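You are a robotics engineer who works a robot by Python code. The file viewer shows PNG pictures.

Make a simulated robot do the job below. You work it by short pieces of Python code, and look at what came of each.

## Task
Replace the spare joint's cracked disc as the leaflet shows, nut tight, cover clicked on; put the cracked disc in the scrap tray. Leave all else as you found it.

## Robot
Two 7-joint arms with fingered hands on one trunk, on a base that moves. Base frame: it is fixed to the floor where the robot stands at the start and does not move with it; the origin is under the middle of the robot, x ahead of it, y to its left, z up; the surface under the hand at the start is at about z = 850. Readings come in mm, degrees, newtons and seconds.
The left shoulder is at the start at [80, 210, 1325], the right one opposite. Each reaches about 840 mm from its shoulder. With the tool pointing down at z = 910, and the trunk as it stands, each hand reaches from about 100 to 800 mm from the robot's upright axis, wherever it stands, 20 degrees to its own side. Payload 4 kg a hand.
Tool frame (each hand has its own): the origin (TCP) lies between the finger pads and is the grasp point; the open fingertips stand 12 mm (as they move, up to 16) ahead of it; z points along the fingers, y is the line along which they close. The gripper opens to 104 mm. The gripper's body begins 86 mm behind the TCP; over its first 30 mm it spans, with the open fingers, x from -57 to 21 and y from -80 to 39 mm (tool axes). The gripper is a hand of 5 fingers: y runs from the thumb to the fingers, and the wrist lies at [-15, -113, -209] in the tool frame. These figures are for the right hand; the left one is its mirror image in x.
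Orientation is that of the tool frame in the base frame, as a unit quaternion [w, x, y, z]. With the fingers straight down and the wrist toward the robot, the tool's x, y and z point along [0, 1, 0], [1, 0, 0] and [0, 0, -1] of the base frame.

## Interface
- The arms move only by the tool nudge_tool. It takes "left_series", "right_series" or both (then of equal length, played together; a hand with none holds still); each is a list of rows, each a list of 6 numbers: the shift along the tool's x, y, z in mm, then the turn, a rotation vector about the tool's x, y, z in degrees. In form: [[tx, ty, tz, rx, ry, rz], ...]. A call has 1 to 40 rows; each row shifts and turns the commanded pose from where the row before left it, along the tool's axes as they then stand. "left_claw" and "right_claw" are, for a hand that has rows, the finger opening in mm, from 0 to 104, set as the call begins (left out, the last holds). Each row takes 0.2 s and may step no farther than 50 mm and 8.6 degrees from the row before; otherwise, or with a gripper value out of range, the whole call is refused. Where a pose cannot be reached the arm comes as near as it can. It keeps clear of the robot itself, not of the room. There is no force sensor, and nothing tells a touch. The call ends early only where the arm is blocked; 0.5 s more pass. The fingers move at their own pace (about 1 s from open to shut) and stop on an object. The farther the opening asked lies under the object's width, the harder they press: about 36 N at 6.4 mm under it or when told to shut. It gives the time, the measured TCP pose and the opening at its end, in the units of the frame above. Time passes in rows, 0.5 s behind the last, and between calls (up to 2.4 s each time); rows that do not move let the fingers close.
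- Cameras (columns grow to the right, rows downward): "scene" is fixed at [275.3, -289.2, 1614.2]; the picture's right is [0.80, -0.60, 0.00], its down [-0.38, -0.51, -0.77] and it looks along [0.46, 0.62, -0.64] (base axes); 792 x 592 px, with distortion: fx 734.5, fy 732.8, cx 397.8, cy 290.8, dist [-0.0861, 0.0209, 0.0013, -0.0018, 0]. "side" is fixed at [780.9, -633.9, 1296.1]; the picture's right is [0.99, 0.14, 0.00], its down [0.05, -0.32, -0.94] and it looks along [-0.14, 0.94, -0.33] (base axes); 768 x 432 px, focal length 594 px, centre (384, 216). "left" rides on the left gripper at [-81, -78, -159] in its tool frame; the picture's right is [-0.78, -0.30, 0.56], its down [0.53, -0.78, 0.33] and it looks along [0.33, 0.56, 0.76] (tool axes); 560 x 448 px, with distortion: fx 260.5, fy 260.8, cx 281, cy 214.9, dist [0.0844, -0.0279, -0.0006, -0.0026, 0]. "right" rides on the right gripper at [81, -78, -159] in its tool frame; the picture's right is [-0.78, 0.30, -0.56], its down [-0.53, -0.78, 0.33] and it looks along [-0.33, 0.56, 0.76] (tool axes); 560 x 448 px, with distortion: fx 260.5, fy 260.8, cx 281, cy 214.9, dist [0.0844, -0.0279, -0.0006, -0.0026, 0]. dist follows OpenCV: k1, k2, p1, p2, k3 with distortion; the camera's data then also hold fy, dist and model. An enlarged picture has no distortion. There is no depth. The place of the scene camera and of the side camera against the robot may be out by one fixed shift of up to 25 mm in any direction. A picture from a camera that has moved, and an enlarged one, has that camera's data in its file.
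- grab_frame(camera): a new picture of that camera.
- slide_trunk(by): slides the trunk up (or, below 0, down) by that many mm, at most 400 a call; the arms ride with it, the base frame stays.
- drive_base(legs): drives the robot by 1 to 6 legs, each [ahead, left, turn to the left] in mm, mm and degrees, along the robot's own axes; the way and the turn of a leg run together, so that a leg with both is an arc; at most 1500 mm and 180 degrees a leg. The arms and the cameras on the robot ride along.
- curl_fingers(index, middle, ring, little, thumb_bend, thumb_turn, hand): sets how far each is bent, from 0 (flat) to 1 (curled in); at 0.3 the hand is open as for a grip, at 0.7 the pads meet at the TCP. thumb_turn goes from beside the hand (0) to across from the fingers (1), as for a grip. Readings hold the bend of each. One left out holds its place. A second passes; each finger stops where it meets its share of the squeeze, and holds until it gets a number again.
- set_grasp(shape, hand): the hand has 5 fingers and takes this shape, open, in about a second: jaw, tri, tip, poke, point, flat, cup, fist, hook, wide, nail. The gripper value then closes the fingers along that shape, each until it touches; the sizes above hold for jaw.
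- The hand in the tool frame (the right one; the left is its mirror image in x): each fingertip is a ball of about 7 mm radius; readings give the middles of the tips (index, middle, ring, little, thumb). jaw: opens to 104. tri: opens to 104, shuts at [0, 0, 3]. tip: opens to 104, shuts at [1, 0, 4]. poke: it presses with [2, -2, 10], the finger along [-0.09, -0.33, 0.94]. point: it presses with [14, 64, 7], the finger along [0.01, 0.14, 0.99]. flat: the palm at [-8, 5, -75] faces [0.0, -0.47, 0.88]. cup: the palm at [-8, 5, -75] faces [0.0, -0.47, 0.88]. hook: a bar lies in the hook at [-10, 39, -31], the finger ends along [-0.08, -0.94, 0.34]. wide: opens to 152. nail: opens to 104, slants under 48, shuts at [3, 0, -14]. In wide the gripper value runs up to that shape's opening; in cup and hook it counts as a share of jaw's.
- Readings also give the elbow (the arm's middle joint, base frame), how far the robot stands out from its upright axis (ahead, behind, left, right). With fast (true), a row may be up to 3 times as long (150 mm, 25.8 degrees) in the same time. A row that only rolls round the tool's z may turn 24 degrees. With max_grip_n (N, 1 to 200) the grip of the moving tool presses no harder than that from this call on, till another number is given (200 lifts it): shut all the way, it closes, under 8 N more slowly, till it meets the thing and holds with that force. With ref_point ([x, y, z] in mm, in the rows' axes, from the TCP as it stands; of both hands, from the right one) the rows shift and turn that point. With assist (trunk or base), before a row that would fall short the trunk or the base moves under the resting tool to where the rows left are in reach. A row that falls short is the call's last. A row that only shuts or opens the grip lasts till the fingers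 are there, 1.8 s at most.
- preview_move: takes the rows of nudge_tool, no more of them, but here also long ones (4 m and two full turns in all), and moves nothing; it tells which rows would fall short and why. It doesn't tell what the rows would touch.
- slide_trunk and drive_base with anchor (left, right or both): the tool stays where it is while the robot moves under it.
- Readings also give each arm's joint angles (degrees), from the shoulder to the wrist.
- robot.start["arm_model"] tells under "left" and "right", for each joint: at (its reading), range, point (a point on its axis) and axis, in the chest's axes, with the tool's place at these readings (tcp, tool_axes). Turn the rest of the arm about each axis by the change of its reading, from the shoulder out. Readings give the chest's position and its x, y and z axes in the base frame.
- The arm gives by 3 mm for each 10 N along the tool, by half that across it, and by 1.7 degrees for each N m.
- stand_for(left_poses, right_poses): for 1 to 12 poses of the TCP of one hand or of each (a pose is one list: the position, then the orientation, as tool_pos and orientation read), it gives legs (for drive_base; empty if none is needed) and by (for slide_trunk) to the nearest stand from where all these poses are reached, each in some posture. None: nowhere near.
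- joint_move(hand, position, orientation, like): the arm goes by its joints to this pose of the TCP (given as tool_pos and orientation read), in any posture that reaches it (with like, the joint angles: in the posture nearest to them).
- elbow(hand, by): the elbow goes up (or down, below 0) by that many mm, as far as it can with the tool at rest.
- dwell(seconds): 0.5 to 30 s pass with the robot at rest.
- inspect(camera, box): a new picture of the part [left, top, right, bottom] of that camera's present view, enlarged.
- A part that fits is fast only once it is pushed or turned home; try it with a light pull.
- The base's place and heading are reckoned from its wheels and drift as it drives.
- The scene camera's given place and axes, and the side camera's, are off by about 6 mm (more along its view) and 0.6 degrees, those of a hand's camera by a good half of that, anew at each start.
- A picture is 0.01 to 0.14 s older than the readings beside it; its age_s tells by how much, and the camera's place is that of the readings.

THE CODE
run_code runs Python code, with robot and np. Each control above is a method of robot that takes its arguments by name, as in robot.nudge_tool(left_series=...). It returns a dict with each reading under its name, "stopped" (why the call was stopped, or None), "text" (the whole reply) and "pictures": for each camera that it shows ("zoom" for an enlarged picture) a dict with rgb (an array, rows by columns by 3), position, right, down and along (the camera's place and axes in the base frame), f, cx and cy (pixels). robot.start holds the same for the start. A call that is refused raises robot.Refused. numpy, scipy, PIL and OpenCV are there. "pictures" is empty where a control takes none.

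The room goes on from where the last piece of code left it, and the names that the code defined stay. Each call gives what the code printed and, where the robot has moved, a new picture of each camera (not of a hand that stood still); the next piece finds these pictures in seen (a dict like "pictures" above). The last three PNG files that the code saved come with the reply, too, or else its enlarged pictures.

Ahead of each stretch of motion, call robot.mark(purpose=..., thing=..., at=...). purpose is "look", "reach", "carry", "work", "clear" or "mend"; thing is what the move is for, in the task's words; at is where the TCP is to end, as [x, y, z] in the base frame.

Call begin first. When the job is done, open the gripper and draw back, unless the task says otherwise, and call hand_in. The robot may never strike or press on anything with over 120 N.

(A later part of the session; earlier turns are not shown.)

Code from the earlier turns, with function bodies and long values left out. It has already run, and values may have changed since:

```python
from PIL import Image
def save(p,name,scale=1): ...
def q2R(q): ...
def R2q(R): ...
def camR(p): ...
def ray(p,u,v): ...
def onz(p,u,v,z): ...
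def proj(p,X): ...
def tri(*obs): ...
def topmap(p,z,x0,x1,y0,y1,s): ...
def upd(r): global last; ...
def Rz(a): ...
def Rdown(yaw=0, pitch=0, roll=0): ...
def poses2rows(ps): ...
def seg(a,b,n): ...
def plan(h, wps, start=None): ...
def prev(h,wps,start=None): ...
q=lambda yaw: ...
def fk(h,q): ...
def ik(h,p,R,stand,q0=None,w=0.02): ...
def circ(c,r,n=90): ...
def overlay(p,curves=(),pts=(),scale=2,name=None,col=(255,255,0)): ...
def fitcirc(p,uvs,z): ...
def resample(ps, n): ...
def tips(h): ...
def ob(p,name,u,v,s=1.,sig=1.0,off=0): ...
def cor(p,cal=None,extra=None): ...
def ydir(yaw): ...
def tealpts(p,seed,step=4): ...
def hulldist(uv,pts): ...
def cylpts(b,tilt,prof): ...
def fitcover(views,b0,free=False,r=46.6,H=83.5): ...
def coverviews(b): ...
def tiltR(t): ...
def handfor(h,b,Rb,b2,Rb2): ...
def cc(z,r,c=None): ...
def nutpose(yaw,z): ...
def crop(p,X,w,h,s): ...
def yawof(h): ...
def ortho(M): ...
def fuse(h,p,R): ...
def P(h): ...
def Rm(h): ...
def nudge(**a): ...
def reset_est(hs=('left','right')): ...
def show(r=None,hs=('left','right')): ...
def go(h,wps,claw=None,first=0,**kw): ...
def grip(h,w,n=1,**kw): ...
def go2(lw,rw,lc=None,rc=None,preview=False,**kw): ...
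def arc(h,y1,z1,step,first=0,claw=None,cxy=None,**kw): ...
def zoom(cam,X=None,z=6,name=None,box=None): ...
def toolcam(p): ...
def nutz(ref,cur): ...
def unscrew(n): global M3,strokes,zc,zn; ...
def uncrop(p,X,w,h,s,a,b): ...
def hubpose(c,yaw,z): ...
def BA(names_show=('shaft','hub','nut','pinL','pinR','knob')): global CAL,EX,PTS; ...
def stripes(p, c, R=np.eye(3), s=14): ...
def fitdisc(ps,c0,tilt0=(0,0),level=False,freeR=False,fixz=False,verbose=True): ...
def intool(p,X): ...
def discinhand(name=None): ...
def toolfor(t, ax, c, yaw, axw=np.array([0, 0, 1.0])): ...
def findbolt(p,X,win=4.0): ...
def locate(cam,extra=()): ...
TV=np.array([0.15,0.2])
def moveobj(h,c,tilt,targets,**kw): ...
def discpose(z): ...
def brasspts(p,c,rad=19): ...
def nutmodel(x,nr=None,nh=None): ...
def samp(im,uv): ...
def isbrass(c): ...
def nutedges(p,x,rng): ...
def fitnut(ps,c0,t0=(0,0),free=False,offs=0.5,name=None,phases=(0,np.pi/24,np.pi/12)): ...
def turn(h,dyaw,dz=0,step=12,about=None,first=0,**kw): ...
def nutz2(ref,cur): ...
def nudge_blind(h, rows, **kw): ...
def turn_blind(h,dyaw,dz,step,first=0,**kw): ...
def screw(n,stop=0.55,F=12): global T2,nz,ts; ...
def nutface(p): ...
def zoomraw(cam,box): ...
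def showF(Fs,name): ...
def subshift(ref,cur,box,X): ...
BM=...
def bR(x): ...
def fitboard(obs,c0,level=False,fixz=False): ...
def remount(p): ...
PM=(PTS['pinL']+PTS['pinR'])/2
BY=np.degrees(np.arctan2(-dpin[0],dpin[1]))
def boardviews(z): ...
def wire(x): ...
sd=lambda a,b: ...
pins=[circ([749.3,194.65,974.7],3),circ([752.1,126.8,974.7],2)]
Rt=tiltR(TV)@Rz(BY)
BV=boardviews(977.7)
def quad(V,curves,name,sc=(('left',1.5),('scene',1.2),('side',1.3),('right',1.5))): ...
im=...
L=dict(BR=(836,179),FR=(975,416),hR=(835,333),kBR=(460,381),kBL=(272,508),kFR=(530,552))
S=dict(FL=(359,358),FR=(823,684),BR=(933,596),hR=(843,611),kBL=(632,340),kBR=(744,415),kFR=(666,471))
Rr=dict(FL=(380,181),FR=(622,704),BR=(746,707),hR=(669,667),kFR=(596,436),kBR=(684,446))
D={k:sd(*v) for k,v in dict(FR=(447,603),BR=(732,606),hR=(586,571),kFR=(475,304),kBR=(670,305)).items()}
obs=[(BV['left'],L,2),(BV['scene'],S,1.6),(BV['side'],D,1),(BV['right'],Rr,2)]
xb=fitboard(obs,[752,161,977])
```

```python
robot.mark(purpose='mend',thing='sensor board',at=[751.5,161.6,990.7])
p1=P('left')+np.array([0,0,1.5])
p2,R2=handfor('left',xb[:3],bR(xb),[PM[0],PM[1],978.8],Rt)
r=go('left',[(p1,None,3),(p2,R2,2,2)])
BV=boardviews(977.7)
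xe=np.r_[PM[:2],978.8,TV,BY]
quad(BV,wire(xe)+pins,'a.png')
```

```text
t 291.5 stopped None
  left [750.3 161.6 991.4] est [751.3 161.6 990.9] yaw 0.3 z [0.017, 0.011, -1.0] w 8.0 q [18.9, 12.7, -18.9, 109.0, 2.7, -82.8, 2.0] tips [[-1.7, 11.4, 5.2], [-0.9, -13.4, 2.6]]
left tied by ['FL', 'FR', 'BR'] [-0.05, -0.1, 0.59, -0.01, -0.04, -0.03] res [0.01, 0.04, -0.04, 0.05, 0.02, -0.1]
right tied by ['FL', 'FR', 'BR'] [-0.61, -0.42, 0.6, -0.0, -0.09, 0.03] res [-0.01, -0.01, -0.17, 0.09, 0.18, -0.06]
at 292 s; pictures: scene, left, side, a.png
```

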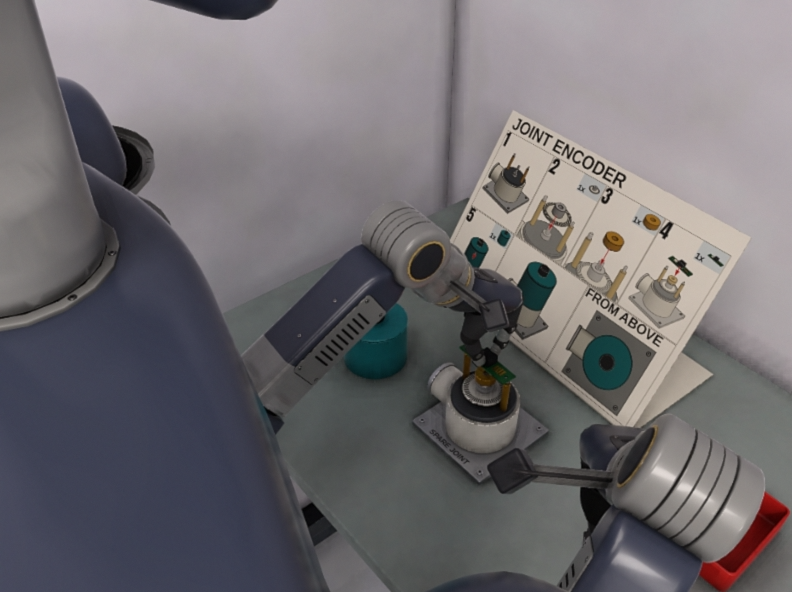

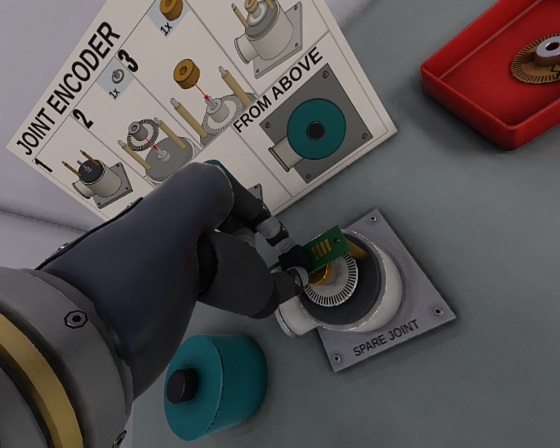

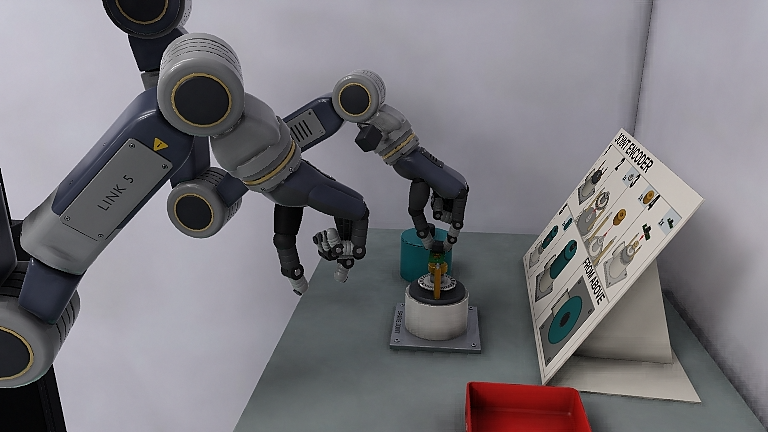

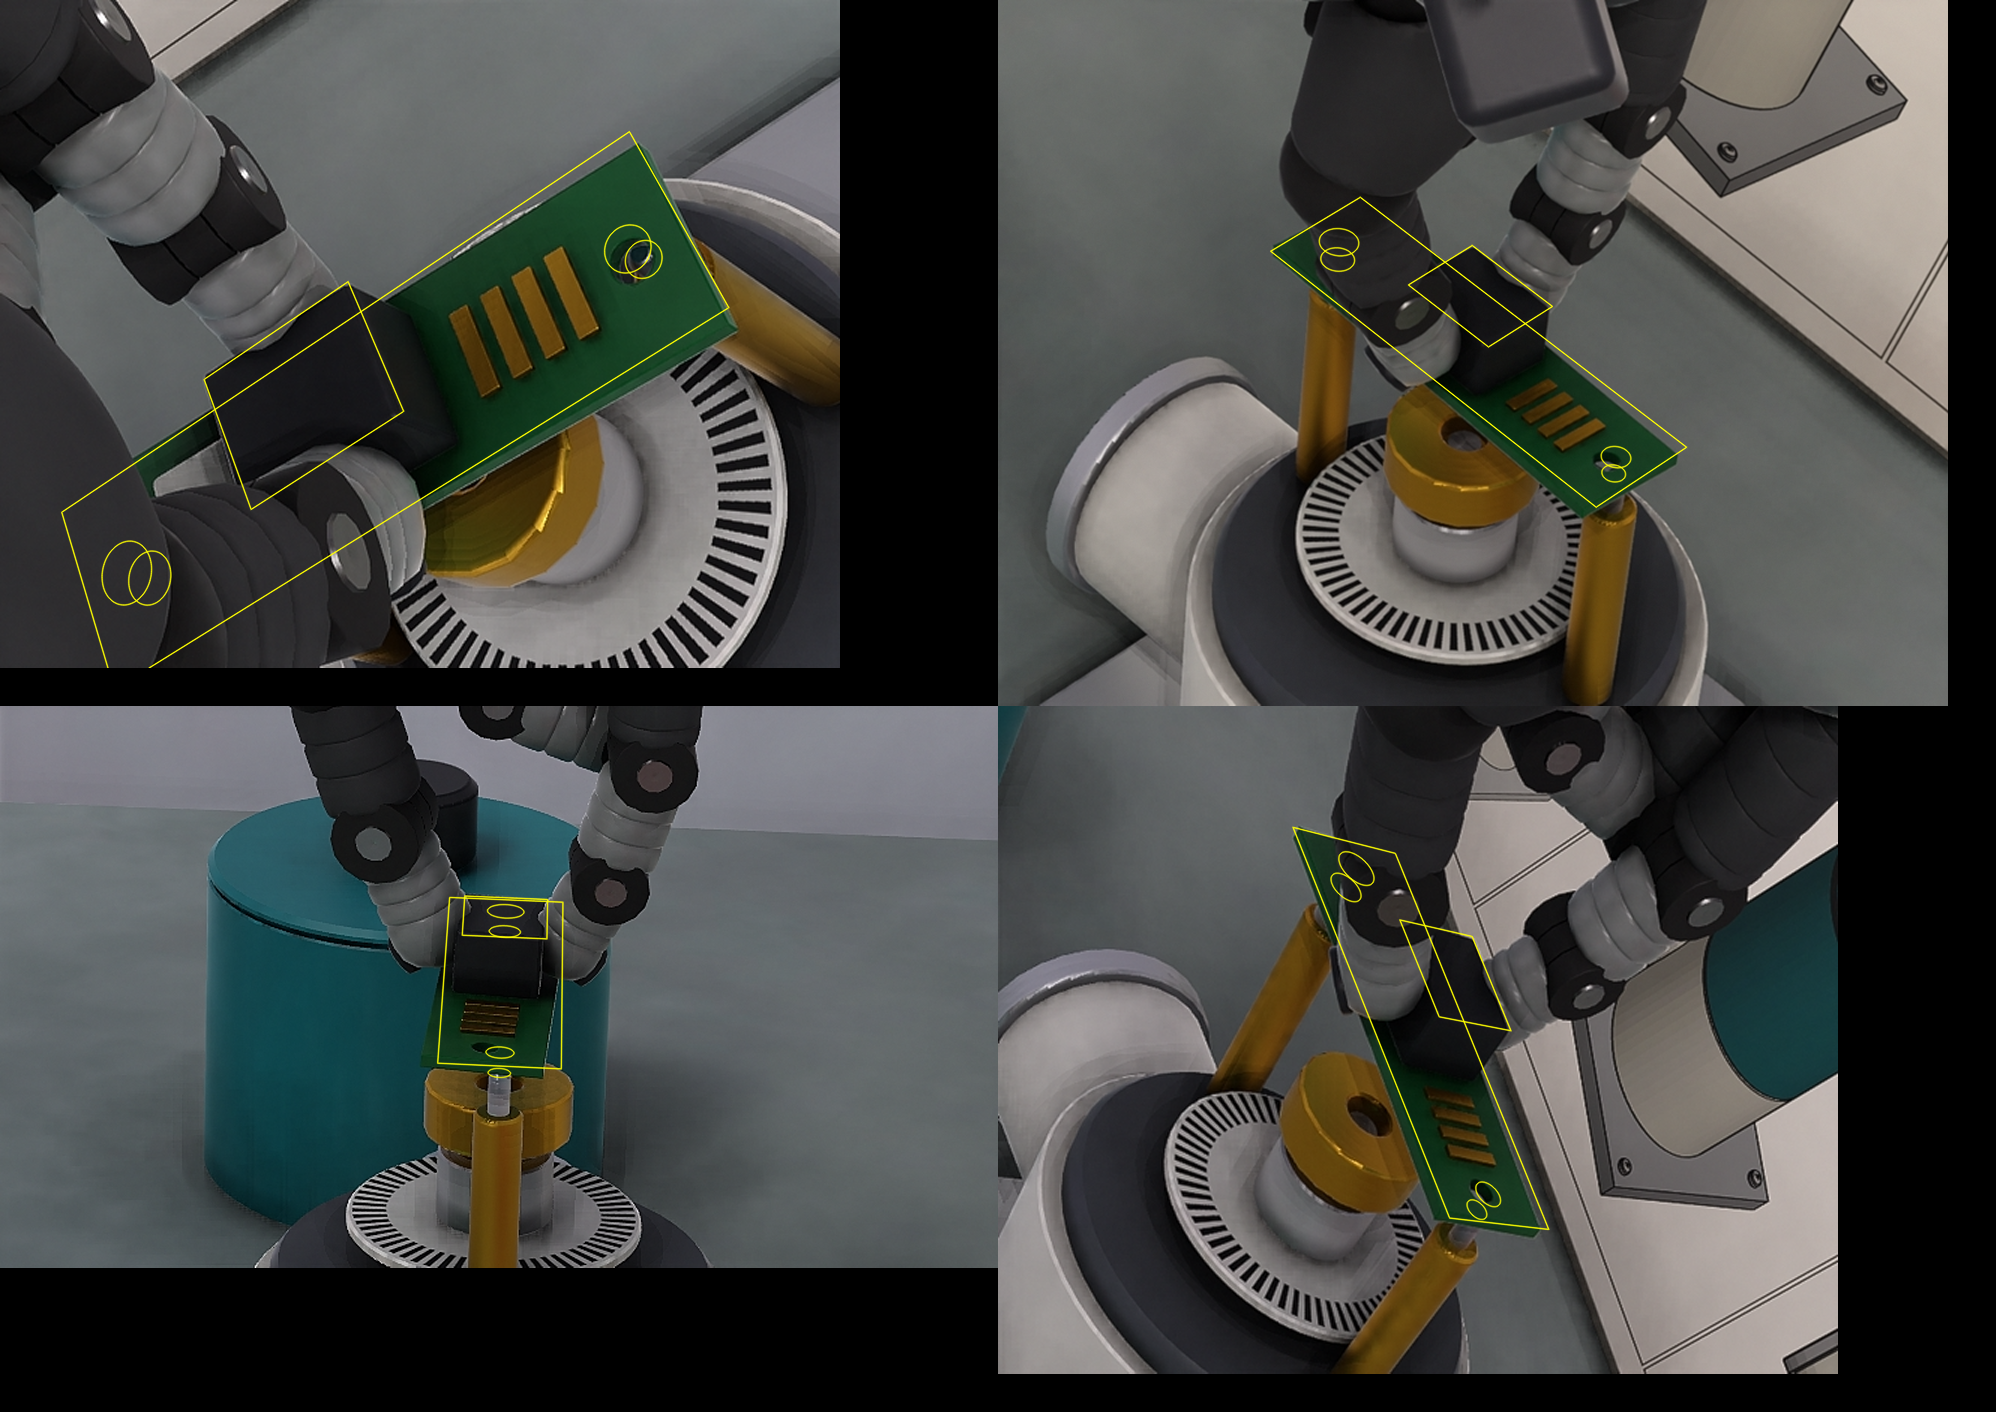

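```python
ims=[]
for i in range(4):
    a=zoom('left',box=[250,205,365,297]); b=zoom('side',np.r_[PM[:2],977.7],6)
    ims.append(np.vstack([np.array(Image.fromarray(a['rgb']).resize((500,398))),np.array(Image.fromarray(b['rgb'][100:400,230:530]).resize((500,500),Image.LANCZOS))]))
    if i<3:
        r=upd(robot.dwell(seconds=0.5)); show(r,('left',))
Image.fromarray(np.hstack(ims)).save('a.png')
print(r['text'])
```

```text
t 292.0 stopped None
  left [750.2 161.6 991.3] est [751.4 161.8 990.7] yaw 0.3 z [0.018, 0.011, -1.0] w 8.3 q [18.9, 12.7, -18.9, 109.0, 2.7, -82.8, 2.0] tips [[-1.7, 11.4, 5.2], [-0.2, -13.9, 1.7]]
t 292.5 stopped None
  left [750.2 161.5 991.4] est [751.4 161.8 990.7] yaw 0.3 z [0.018, 0.011, -1.0] w 8.3 q [18.9, 12.7, -18.9, 109.0, 2.7, -82.8, 2.0] tips [[-1.7, 11.4, 5.2], [-0.2, -13.9, 1.7]]
t 293.0 stopped None
  left [750.2 161.5 991.4] est [751.4 161.8 990.7] yaw 0.3 z [0.018, 0.011, -1.0] w 8.2 q [18.9, 12.7, -18.9, 109.0, 2.7, -82.8, 2.0] tips [[-1.7, 11.4, 5.2], [-0.2, -14.1, 3.1]]
time_s: 293.0
left_tool_pos: [750.2, 161.5, 991.4]
left_orientation: [0.003, 0.705, 0.71, 0.01]
left_width: 8.2
left_shape: tip
left_bend: [0.65, 1.0, 1.0, 1.0, 0.65, 1.0]
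left_fingertips: [[-1.7, 11.4, 5.2], [9.3, -2.9, -58.5], [24.4, -4.1, -66.2], [36.3, -5.7, -69.9], [-0.2, -14.1, 3.1]]
left_joint angles: [18.9, 12.7, -18.9, 109.0, 2.7, -82.8, 2.0]
left_elbow: [383.8, 183.0, 1030.1]
right_tool_pos: [640.5, -92.3, 1044.5]
right_orientation: [0.0, 0.381, 0.924, -0.001]
right_width: 33.0
right_shape: tip
right_bend: [0.56, 0.93, 0.95, 0.96, 0.57, 1.0]
right_fingertips: [[0.0, 23.7, 3.4], [-9.1, -3.3, -47.9], [-24.4, -7.4, -54.8], [-37.3, -7.7, -61.6], [-0.5, -24.5, 3.1]]
right_joint angles: [-50.9, 14.6, 36.3, 123.4, 10.4, -102.8, -27.1]
right_elbow: [368.4, -201.5, 1029.8]
trunk travel left (down, up): [-700.0, 140.0]
robot x, y, heading: [260.6, -47.0, -0.3]
stands out: [531.0, 270.0, 293.0, 300.0]
chest position: [263.5, -47.0, 1324.8]
chest axes: [[1.0, -0.0035, -0.0018], [0.0035, 1.0, -0.0004], [0.0018, 0.0004, 1.0]]
at 293 s; pictures: scene, side, a.png
```

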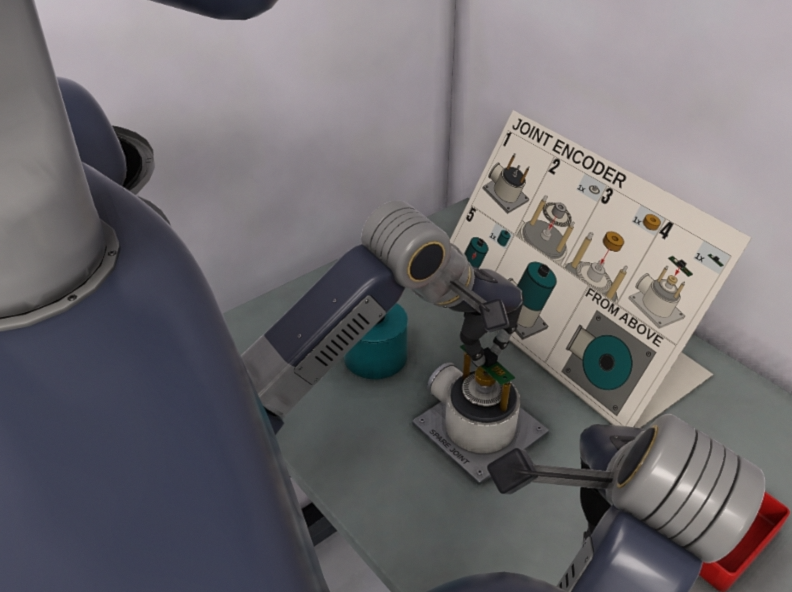

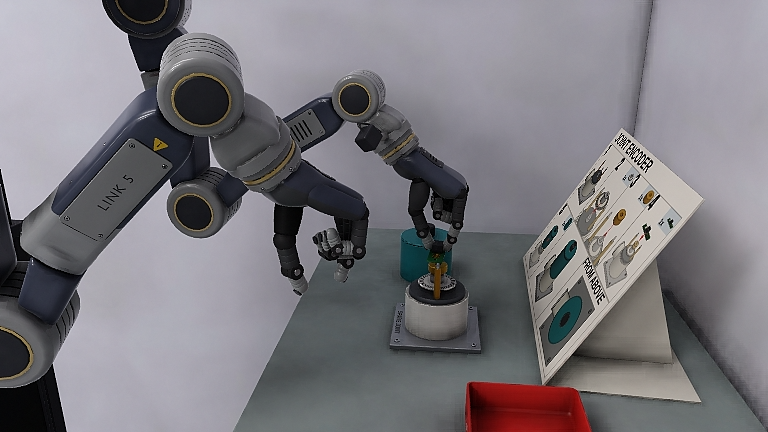

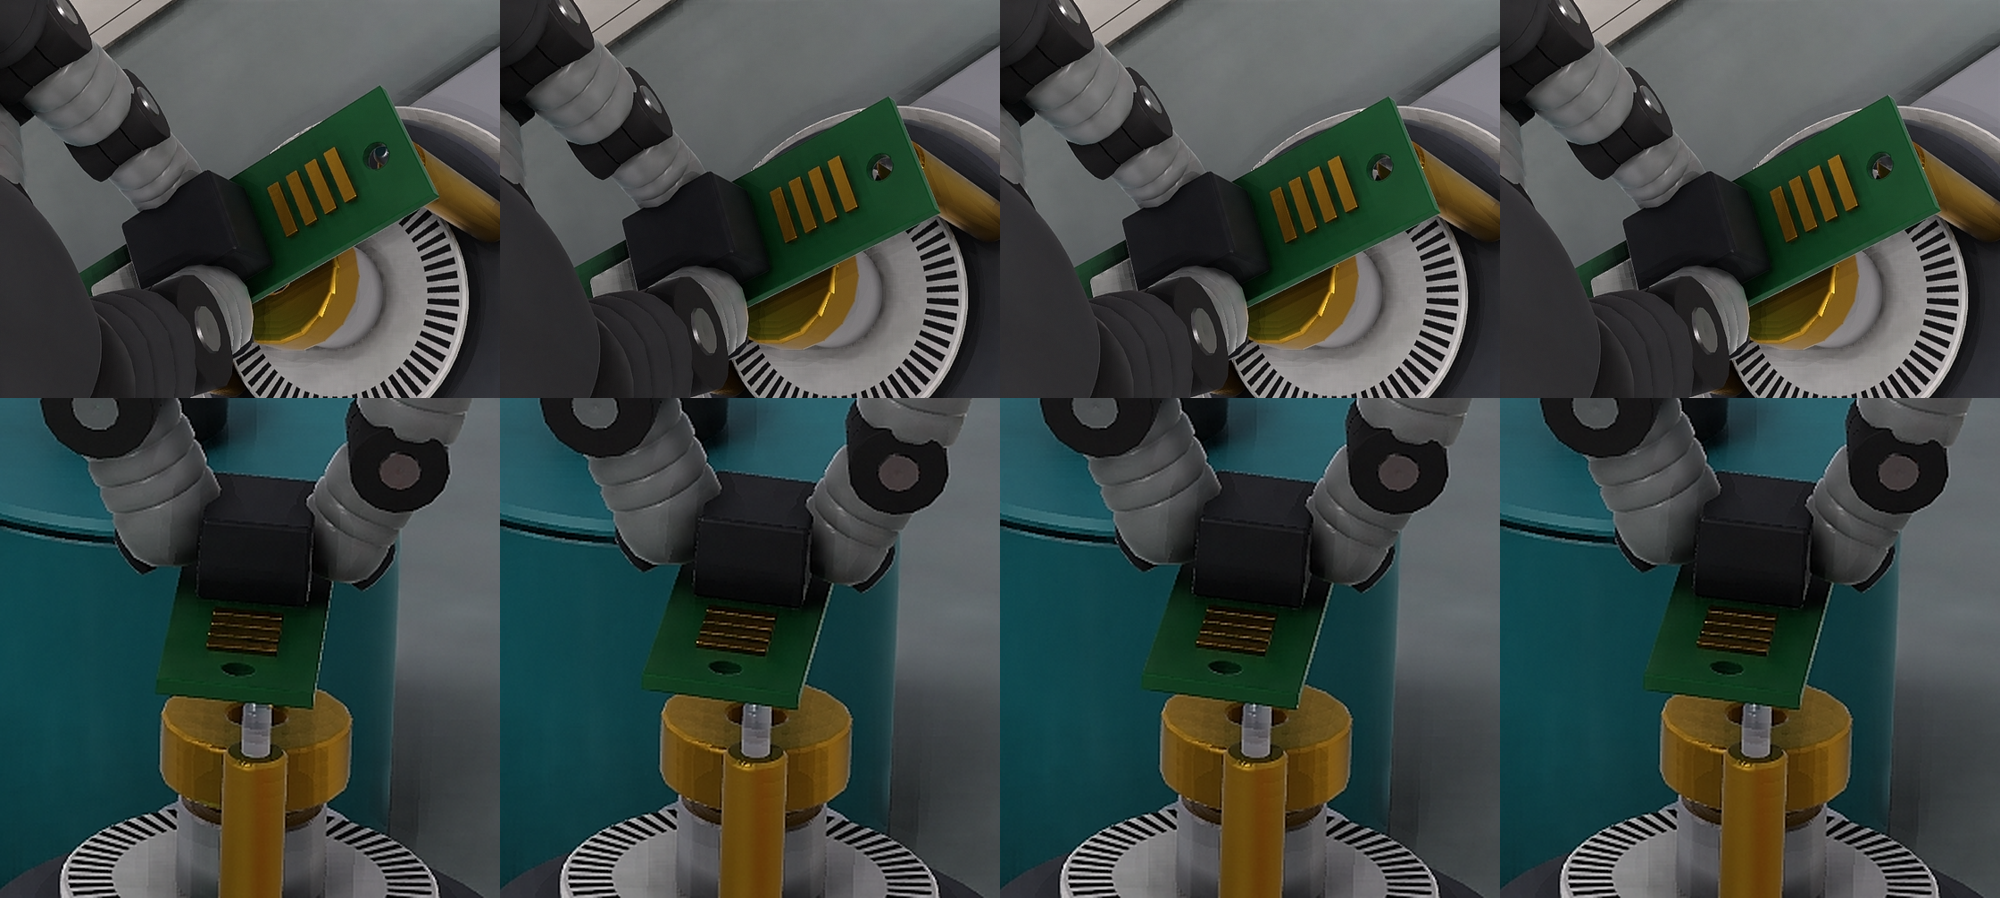

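```python
BV=boardviews(977.7)
def bigviews(V):
    a=overlay(V['left'],[],scale=2); b=overlay(V['scene'],[],scale=1.6); c=overlay(V['right'],[],scale=2)
    d=np.array(Image.fromarray(V['side']['rgb'][:,200:570]).resize((370*3,V['side']['rgb'].shape[0]*3),Image.LANCZOS).crop((0,250,1110,1150)))
    Image.fromarray(a).save('l.png'); Image.fromarray(b).save('s.png')
    o=np.zeros((900,1800,3),np.uint8); o[:890,:900]=c[:890,:900]; o[:,900:]=d[:,:900]; Image.fromarray(o).save('rs.png')
bigviews(BV)
```

```text
left tied by ['FL', 'FR', 'BR'] [-0.11, -0.13, 0.55, -0.02, -0.03, -0.01] res [0.02, 0.03, -0.03, 0.06, -0.0, -0.1]
right tied by ['FL', 'FR', 'BR'] [-0.71, -0.45, 0.75, -0.0, -0.08, 0.0] res [-0.03, -0.01, -0.19, 0.04, 0.22, -0.02]
at 293 s; pictures: l.png, s.png, rs.png
```

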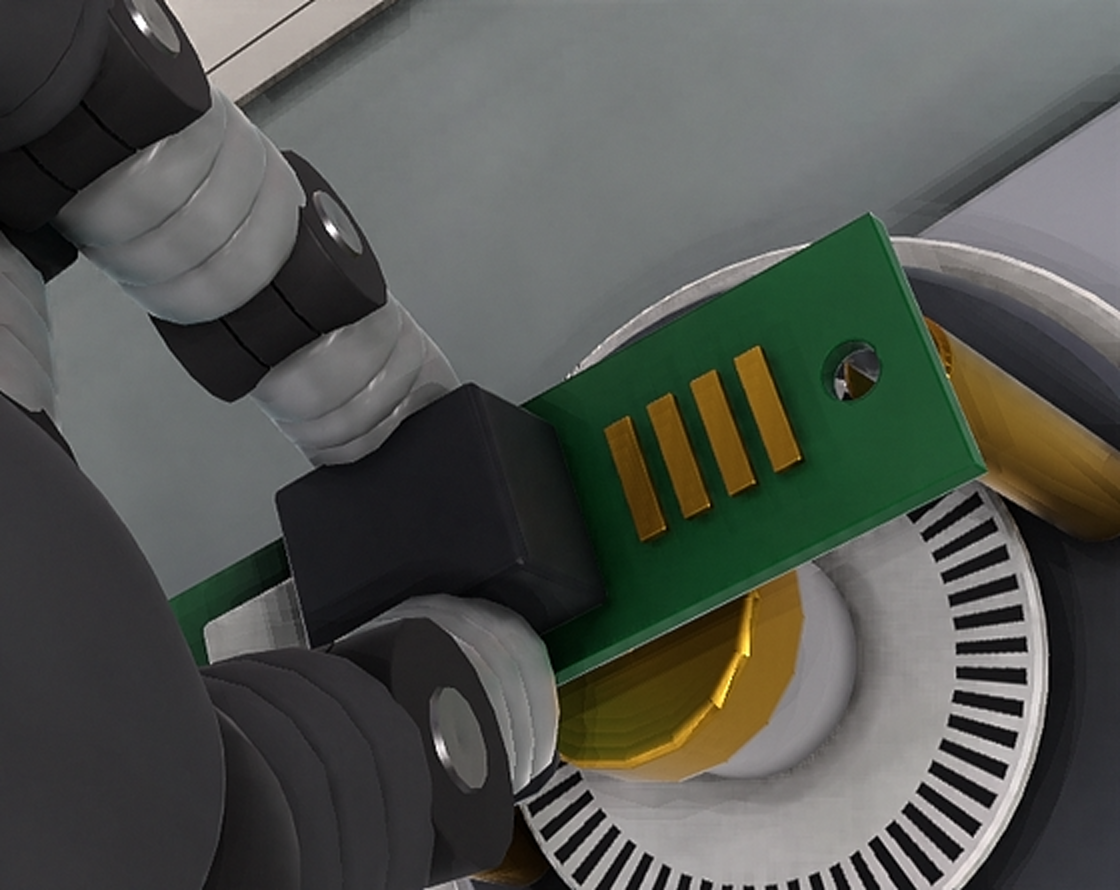

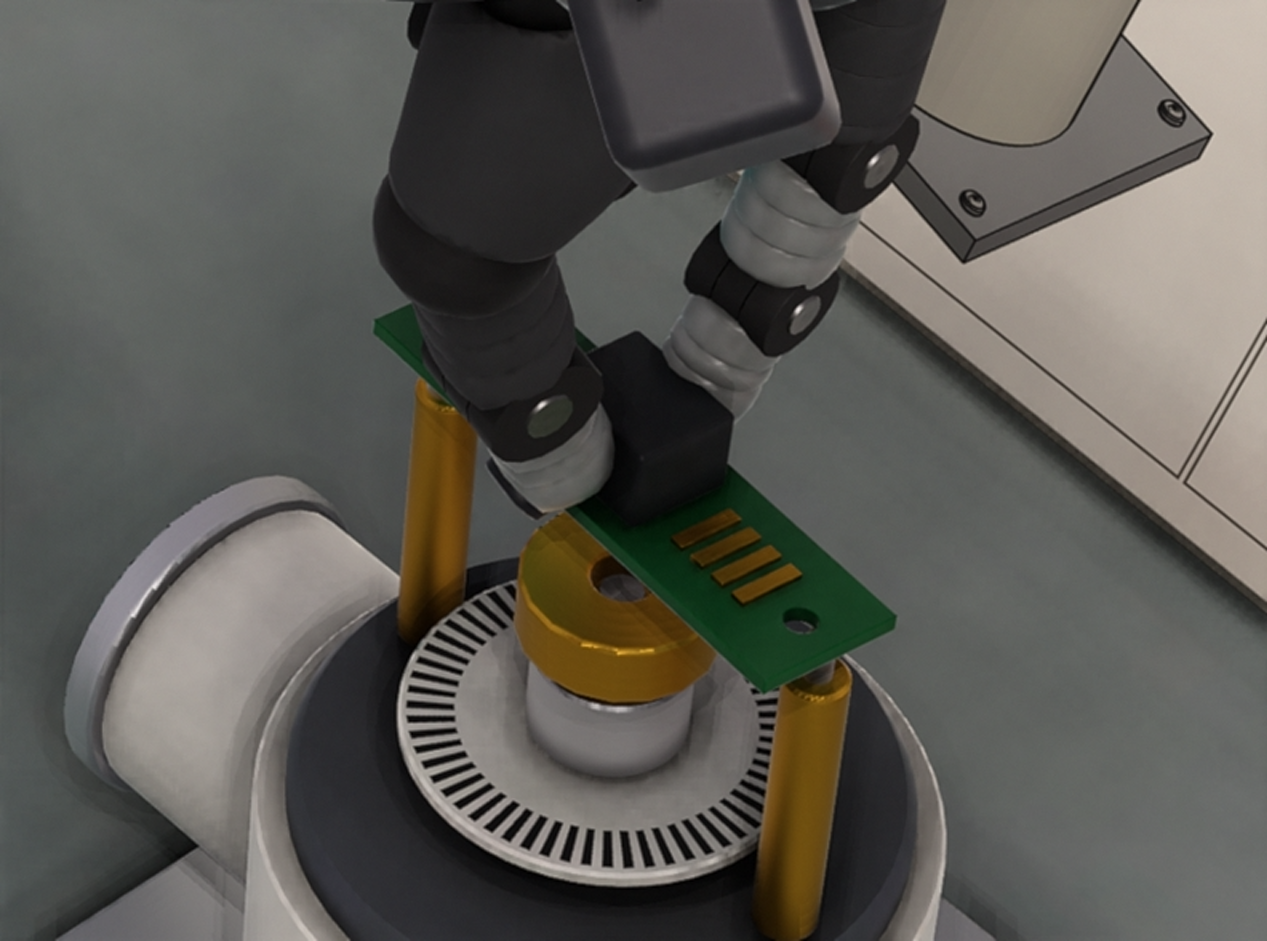

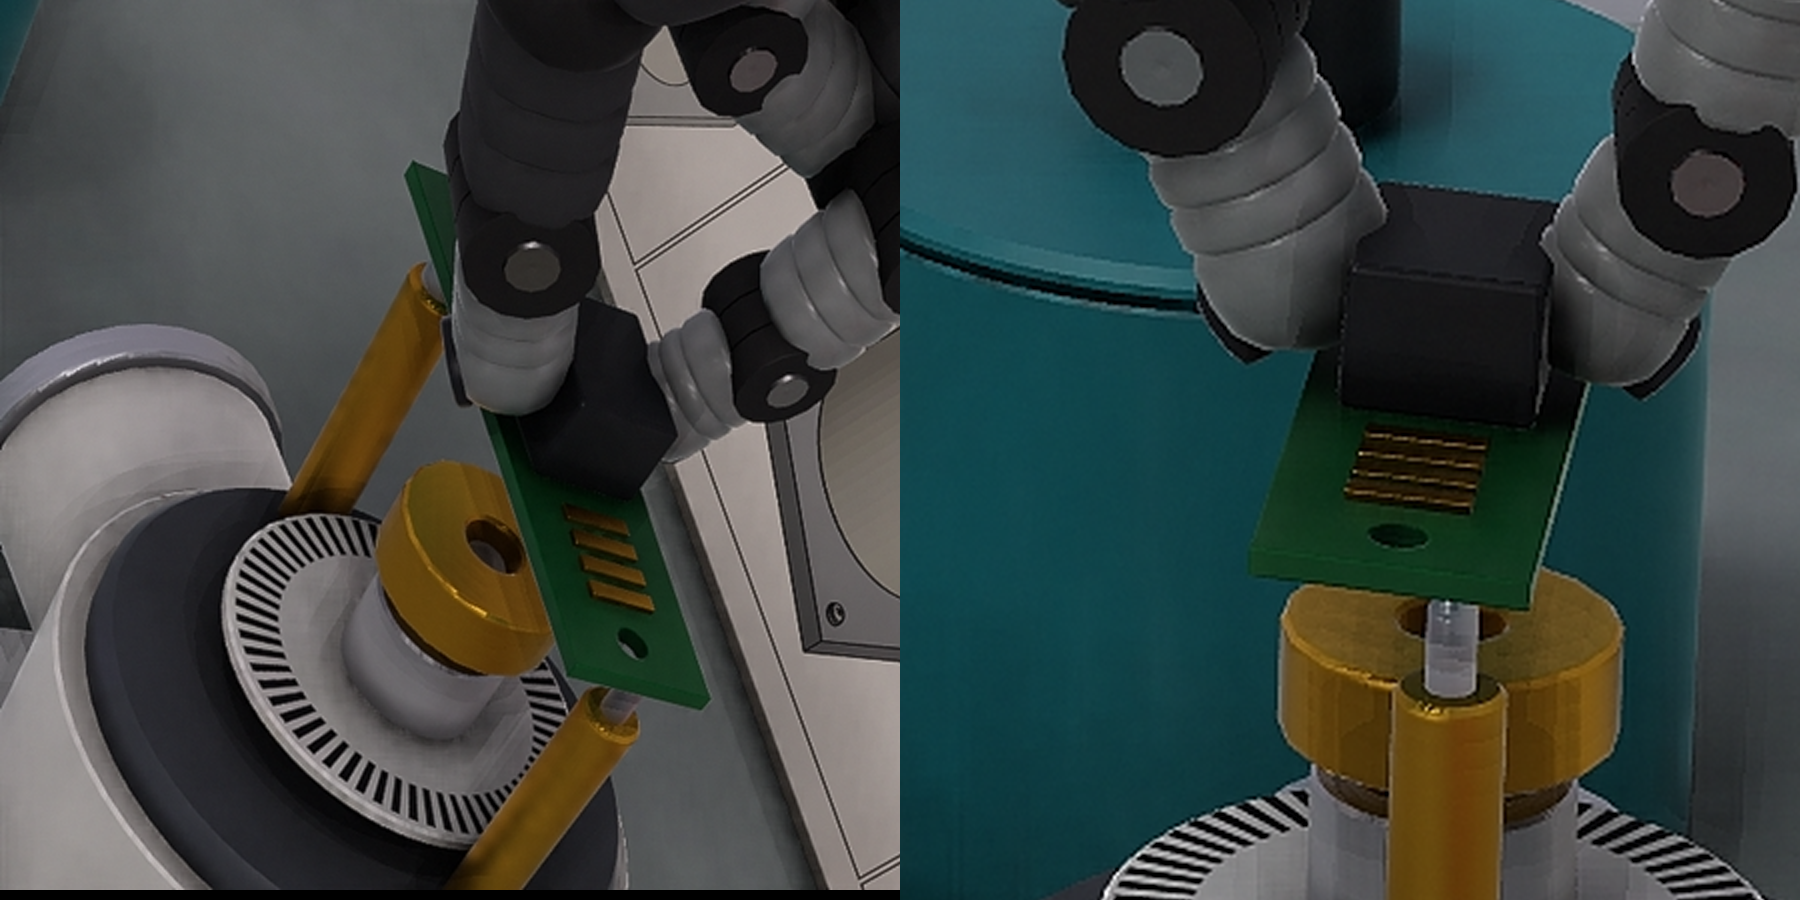

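```python
def fit4(L,S,Rr,D,z=978):
    D={k:sd(a-900,b) for k,(a,b) in D.items()}
    x=fitboard([(BV['left'],L,2),(BV['scene'],S,1.6),(BV['side'],D,1),(BV['right'],Rr,2)],[751,161,z])
    for k in('hR','hL'): print(k, x[:3]+bR(x)@np.array(BM[k]))
    return x
xb=fit4(dict(BR=(870,213),FR=(982,467),hR=(852,372),kBR=(471,384),kBL=(277,493),kFR=(520,561)),
 dict(FL=(375,320),FR=(762,682),BR=(895,617),hR=(800,621),kBL=(638,333),kBR=(732,418),kFR=(647,457)),
 dict(FL=(413,162),FR=(582,668),BR=(709,697),hR=(632,643),kFR=(583,405),kBR=(676,432)),
 dict(FR=(1252,549),BR=(1530,581),hR=(1399,536),kFR=(1353,266),kBR=(1546,288)))
quad(BV,wire(xb)+pins,'a.png')
```

```text
board [749.87, 160.61, 979.04] tilt [-0.66, 3.07] yaw -3.17 rms 0.301
hR [748.  126.7 979.5]
hL [751.7 194.6 978.6]
at 293 s; pictures: a.png
```

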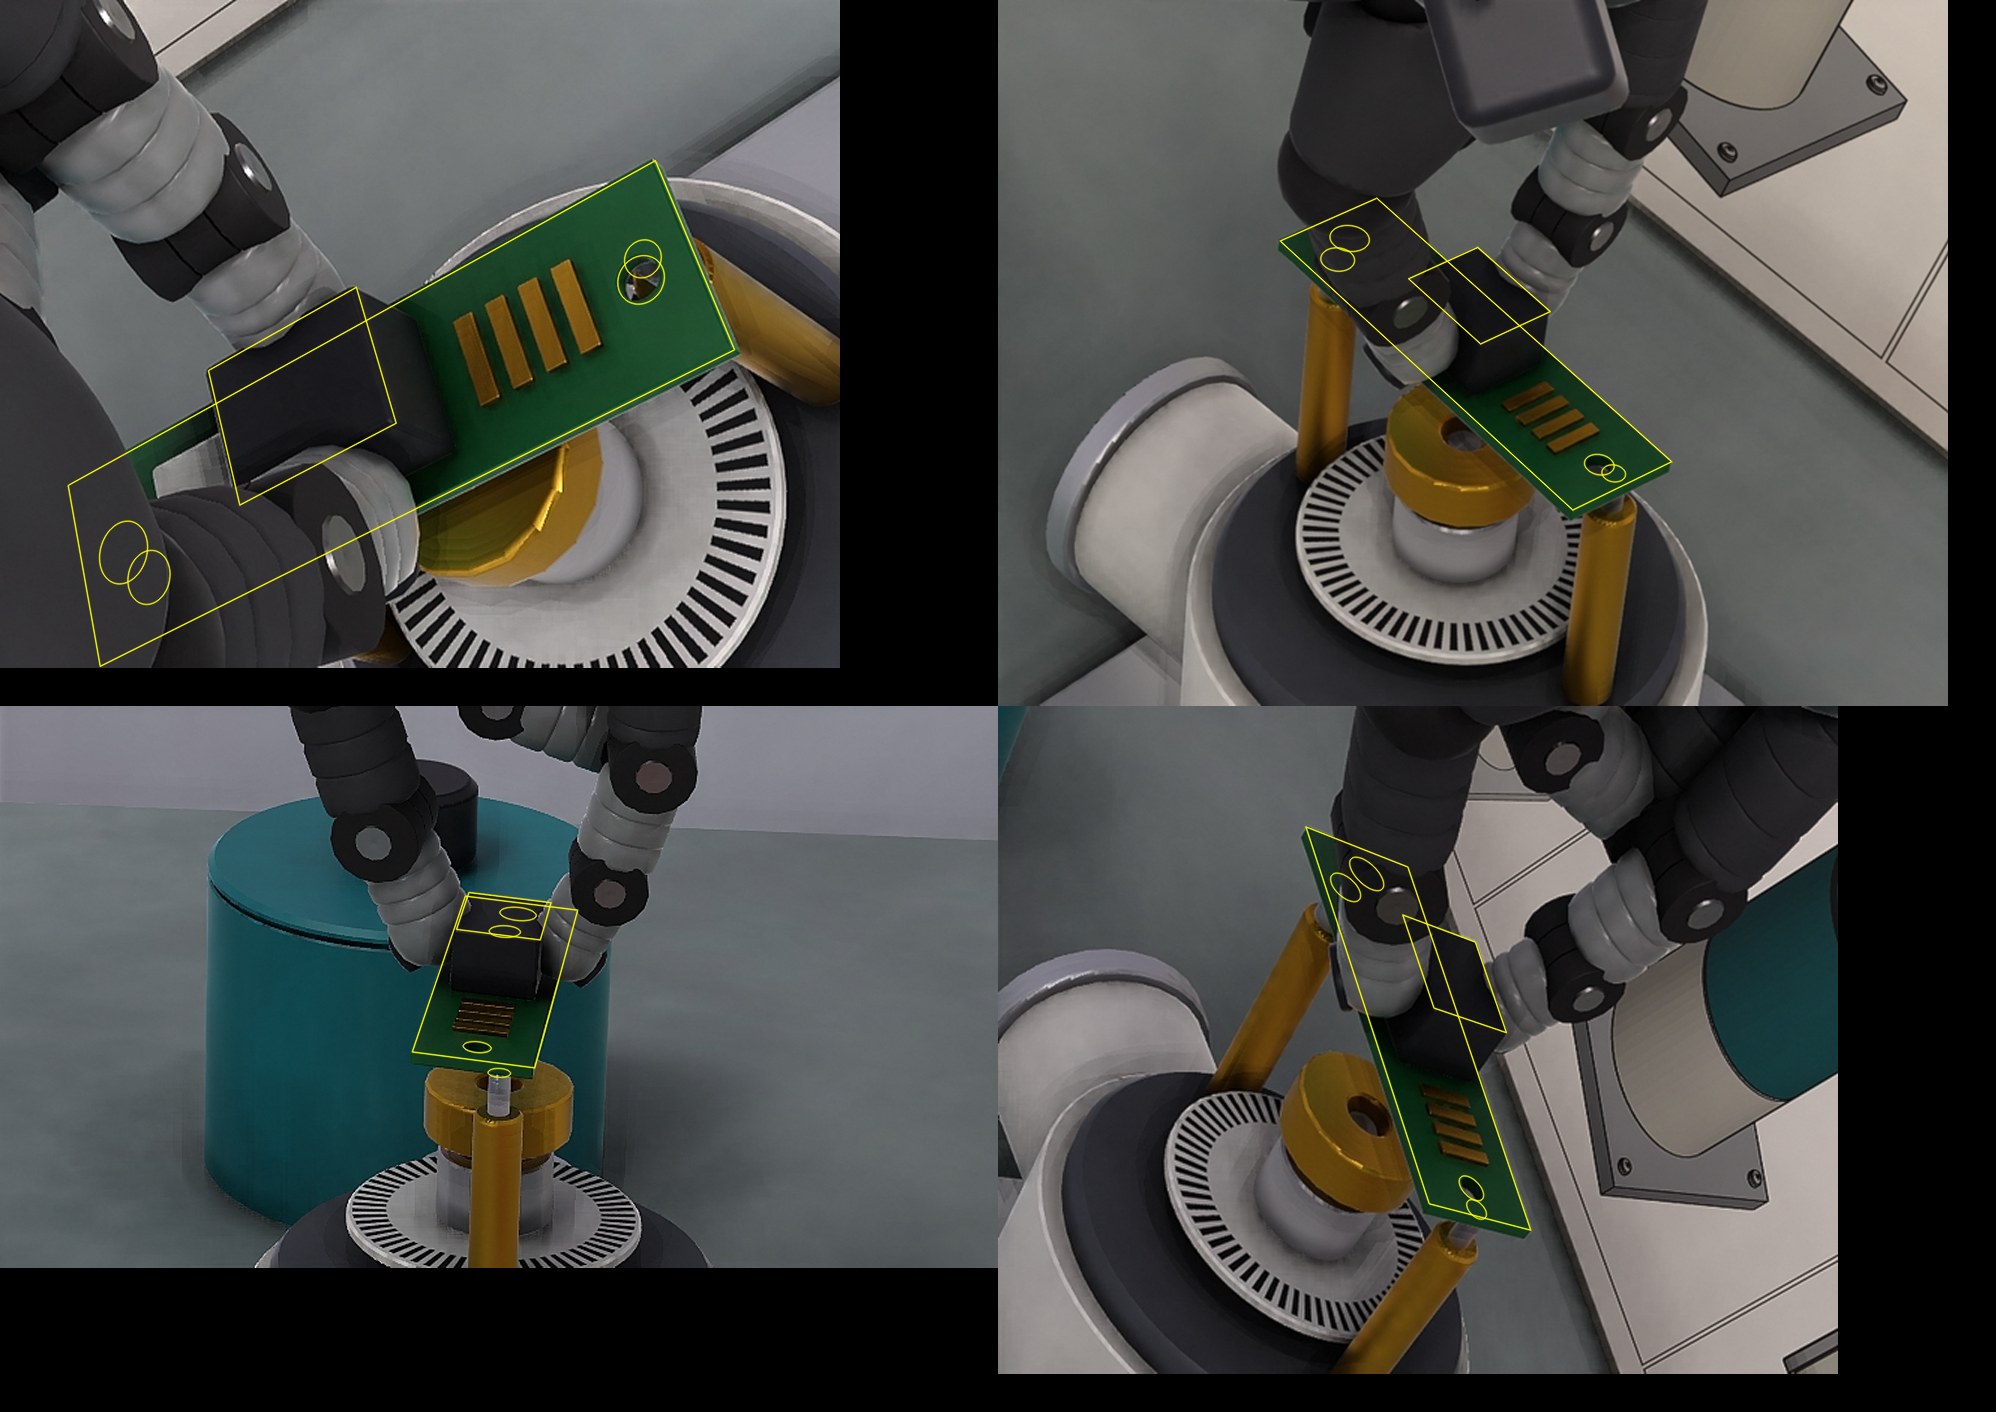

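```python
robot.mark(purpose='mend',thing='sensor board',at=[751.7,161.6,990.7])
p2,R2=handfor('left',xb[:3],bR(xb),[PM[0],PM[1],979.0],Rt)
r=go('left',[(p2,R2,1,1.5)])
r=upd(robot.dwell(seconds=0.5)); show(r,('left',))
BV=boardviews(977.7)
xe=np.r_[PM[:2],979.0,TV,BY]
quad(BV,wire(xe)+pins,'a.png')
```

```text
t 294.3 stopped None
  left [750.4 161.4 991.8] est [751.3 161.7 991. ] yaw 5.8 z [0.064, 0.032, -0.997] w 8.2 q [17.0, 10.3, -20.0, 110.5, -4.2, -80.1, 8.7] tips [[-1.7, 11.4, 5.2], [-1.2, -14.1, 3.3]]
t 294.8 stopped None
  left [750.6 161.4 991.8] est [751.3 161.7 991. ] yaw 5.8 z [0.064, 0.032, -0.997] w 8.2 q [17.0, 10.3, -20.0, 110.5, -4.2, -80.1, 8.7] tips [[-1.7, 11.4, 5.2], [-1.2, -14.1, 3.3]]
left tied by ['FL', 'FR', 'BR'] [0.05, -0.07, 0.61, 0.03, -0.02, -0.06] res [-0.05, 0.04, -0.02, -0.01, 0.06, -0.05]
right tied by ['FL', 'FR', 'BR'] [-0.64, -0.44, 0.68, -0.0, -0.08, 0.01] res [-0.03, -0.01, -0.17, 0.06, 0.2, -0.03]
at 295 s; pictures: scene, left, side, a.png
```

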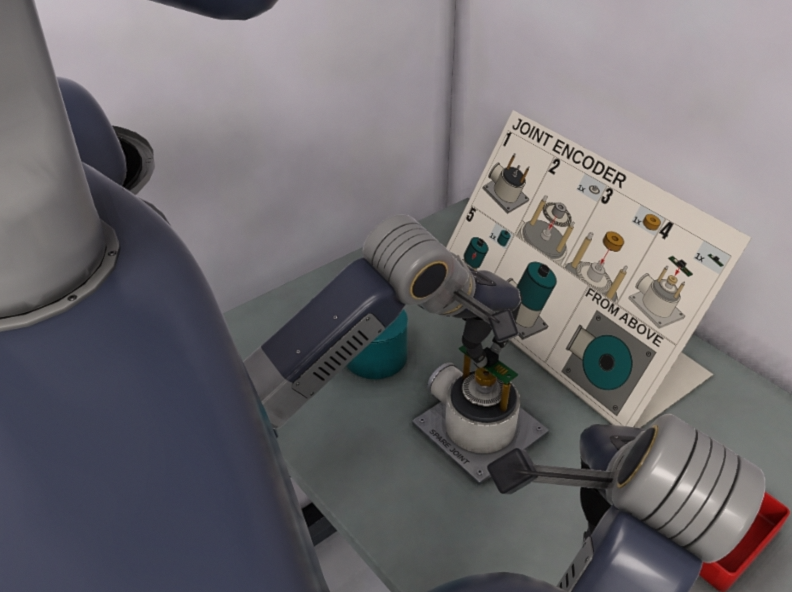

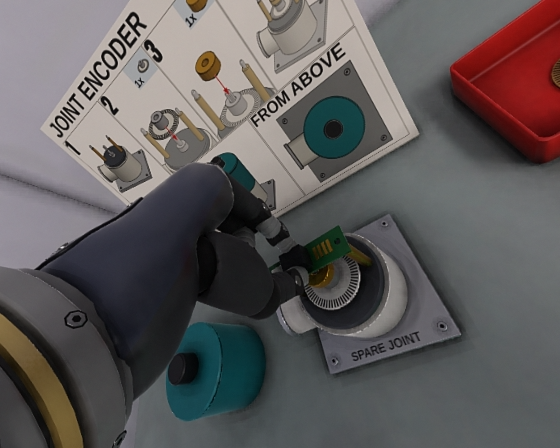

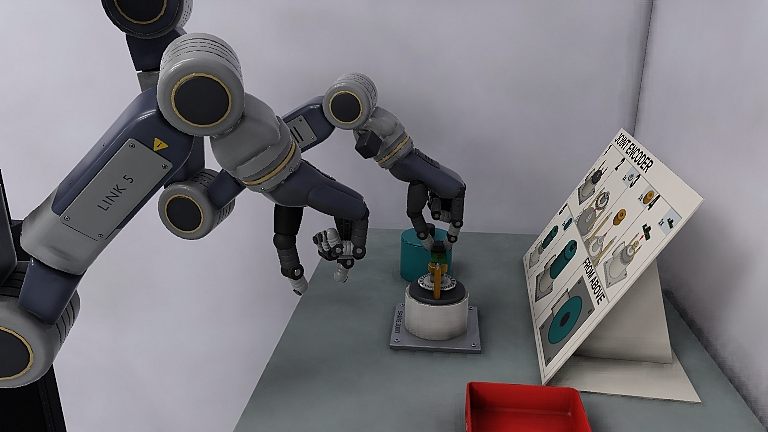

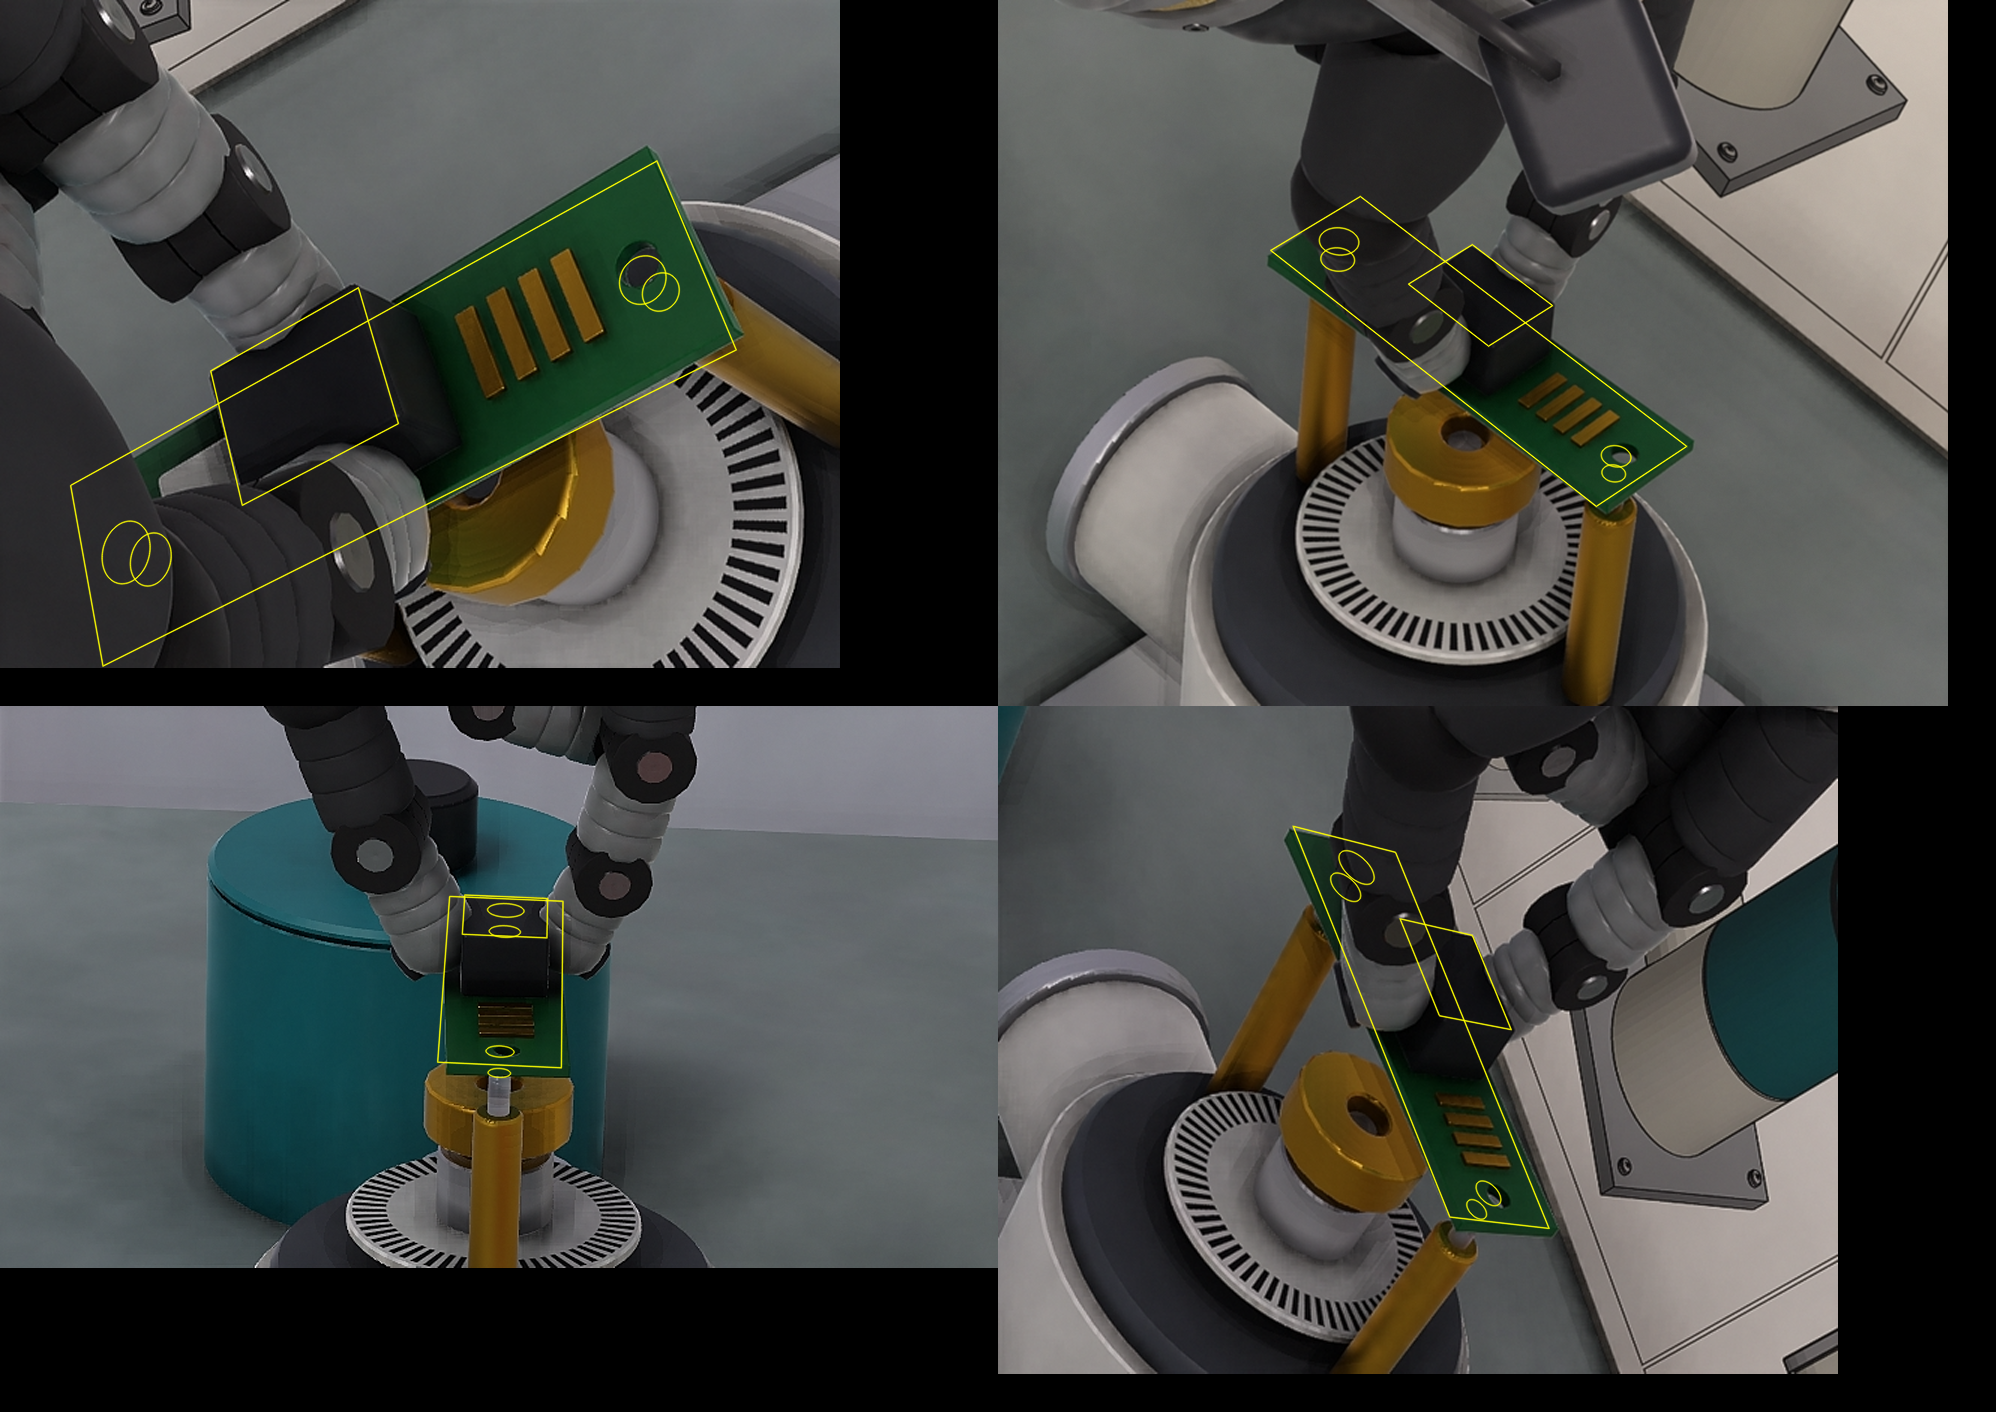

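```python
bigviews(BV)
```

```text
at 295 s; pictures: l.png, s.png, rs.png
```

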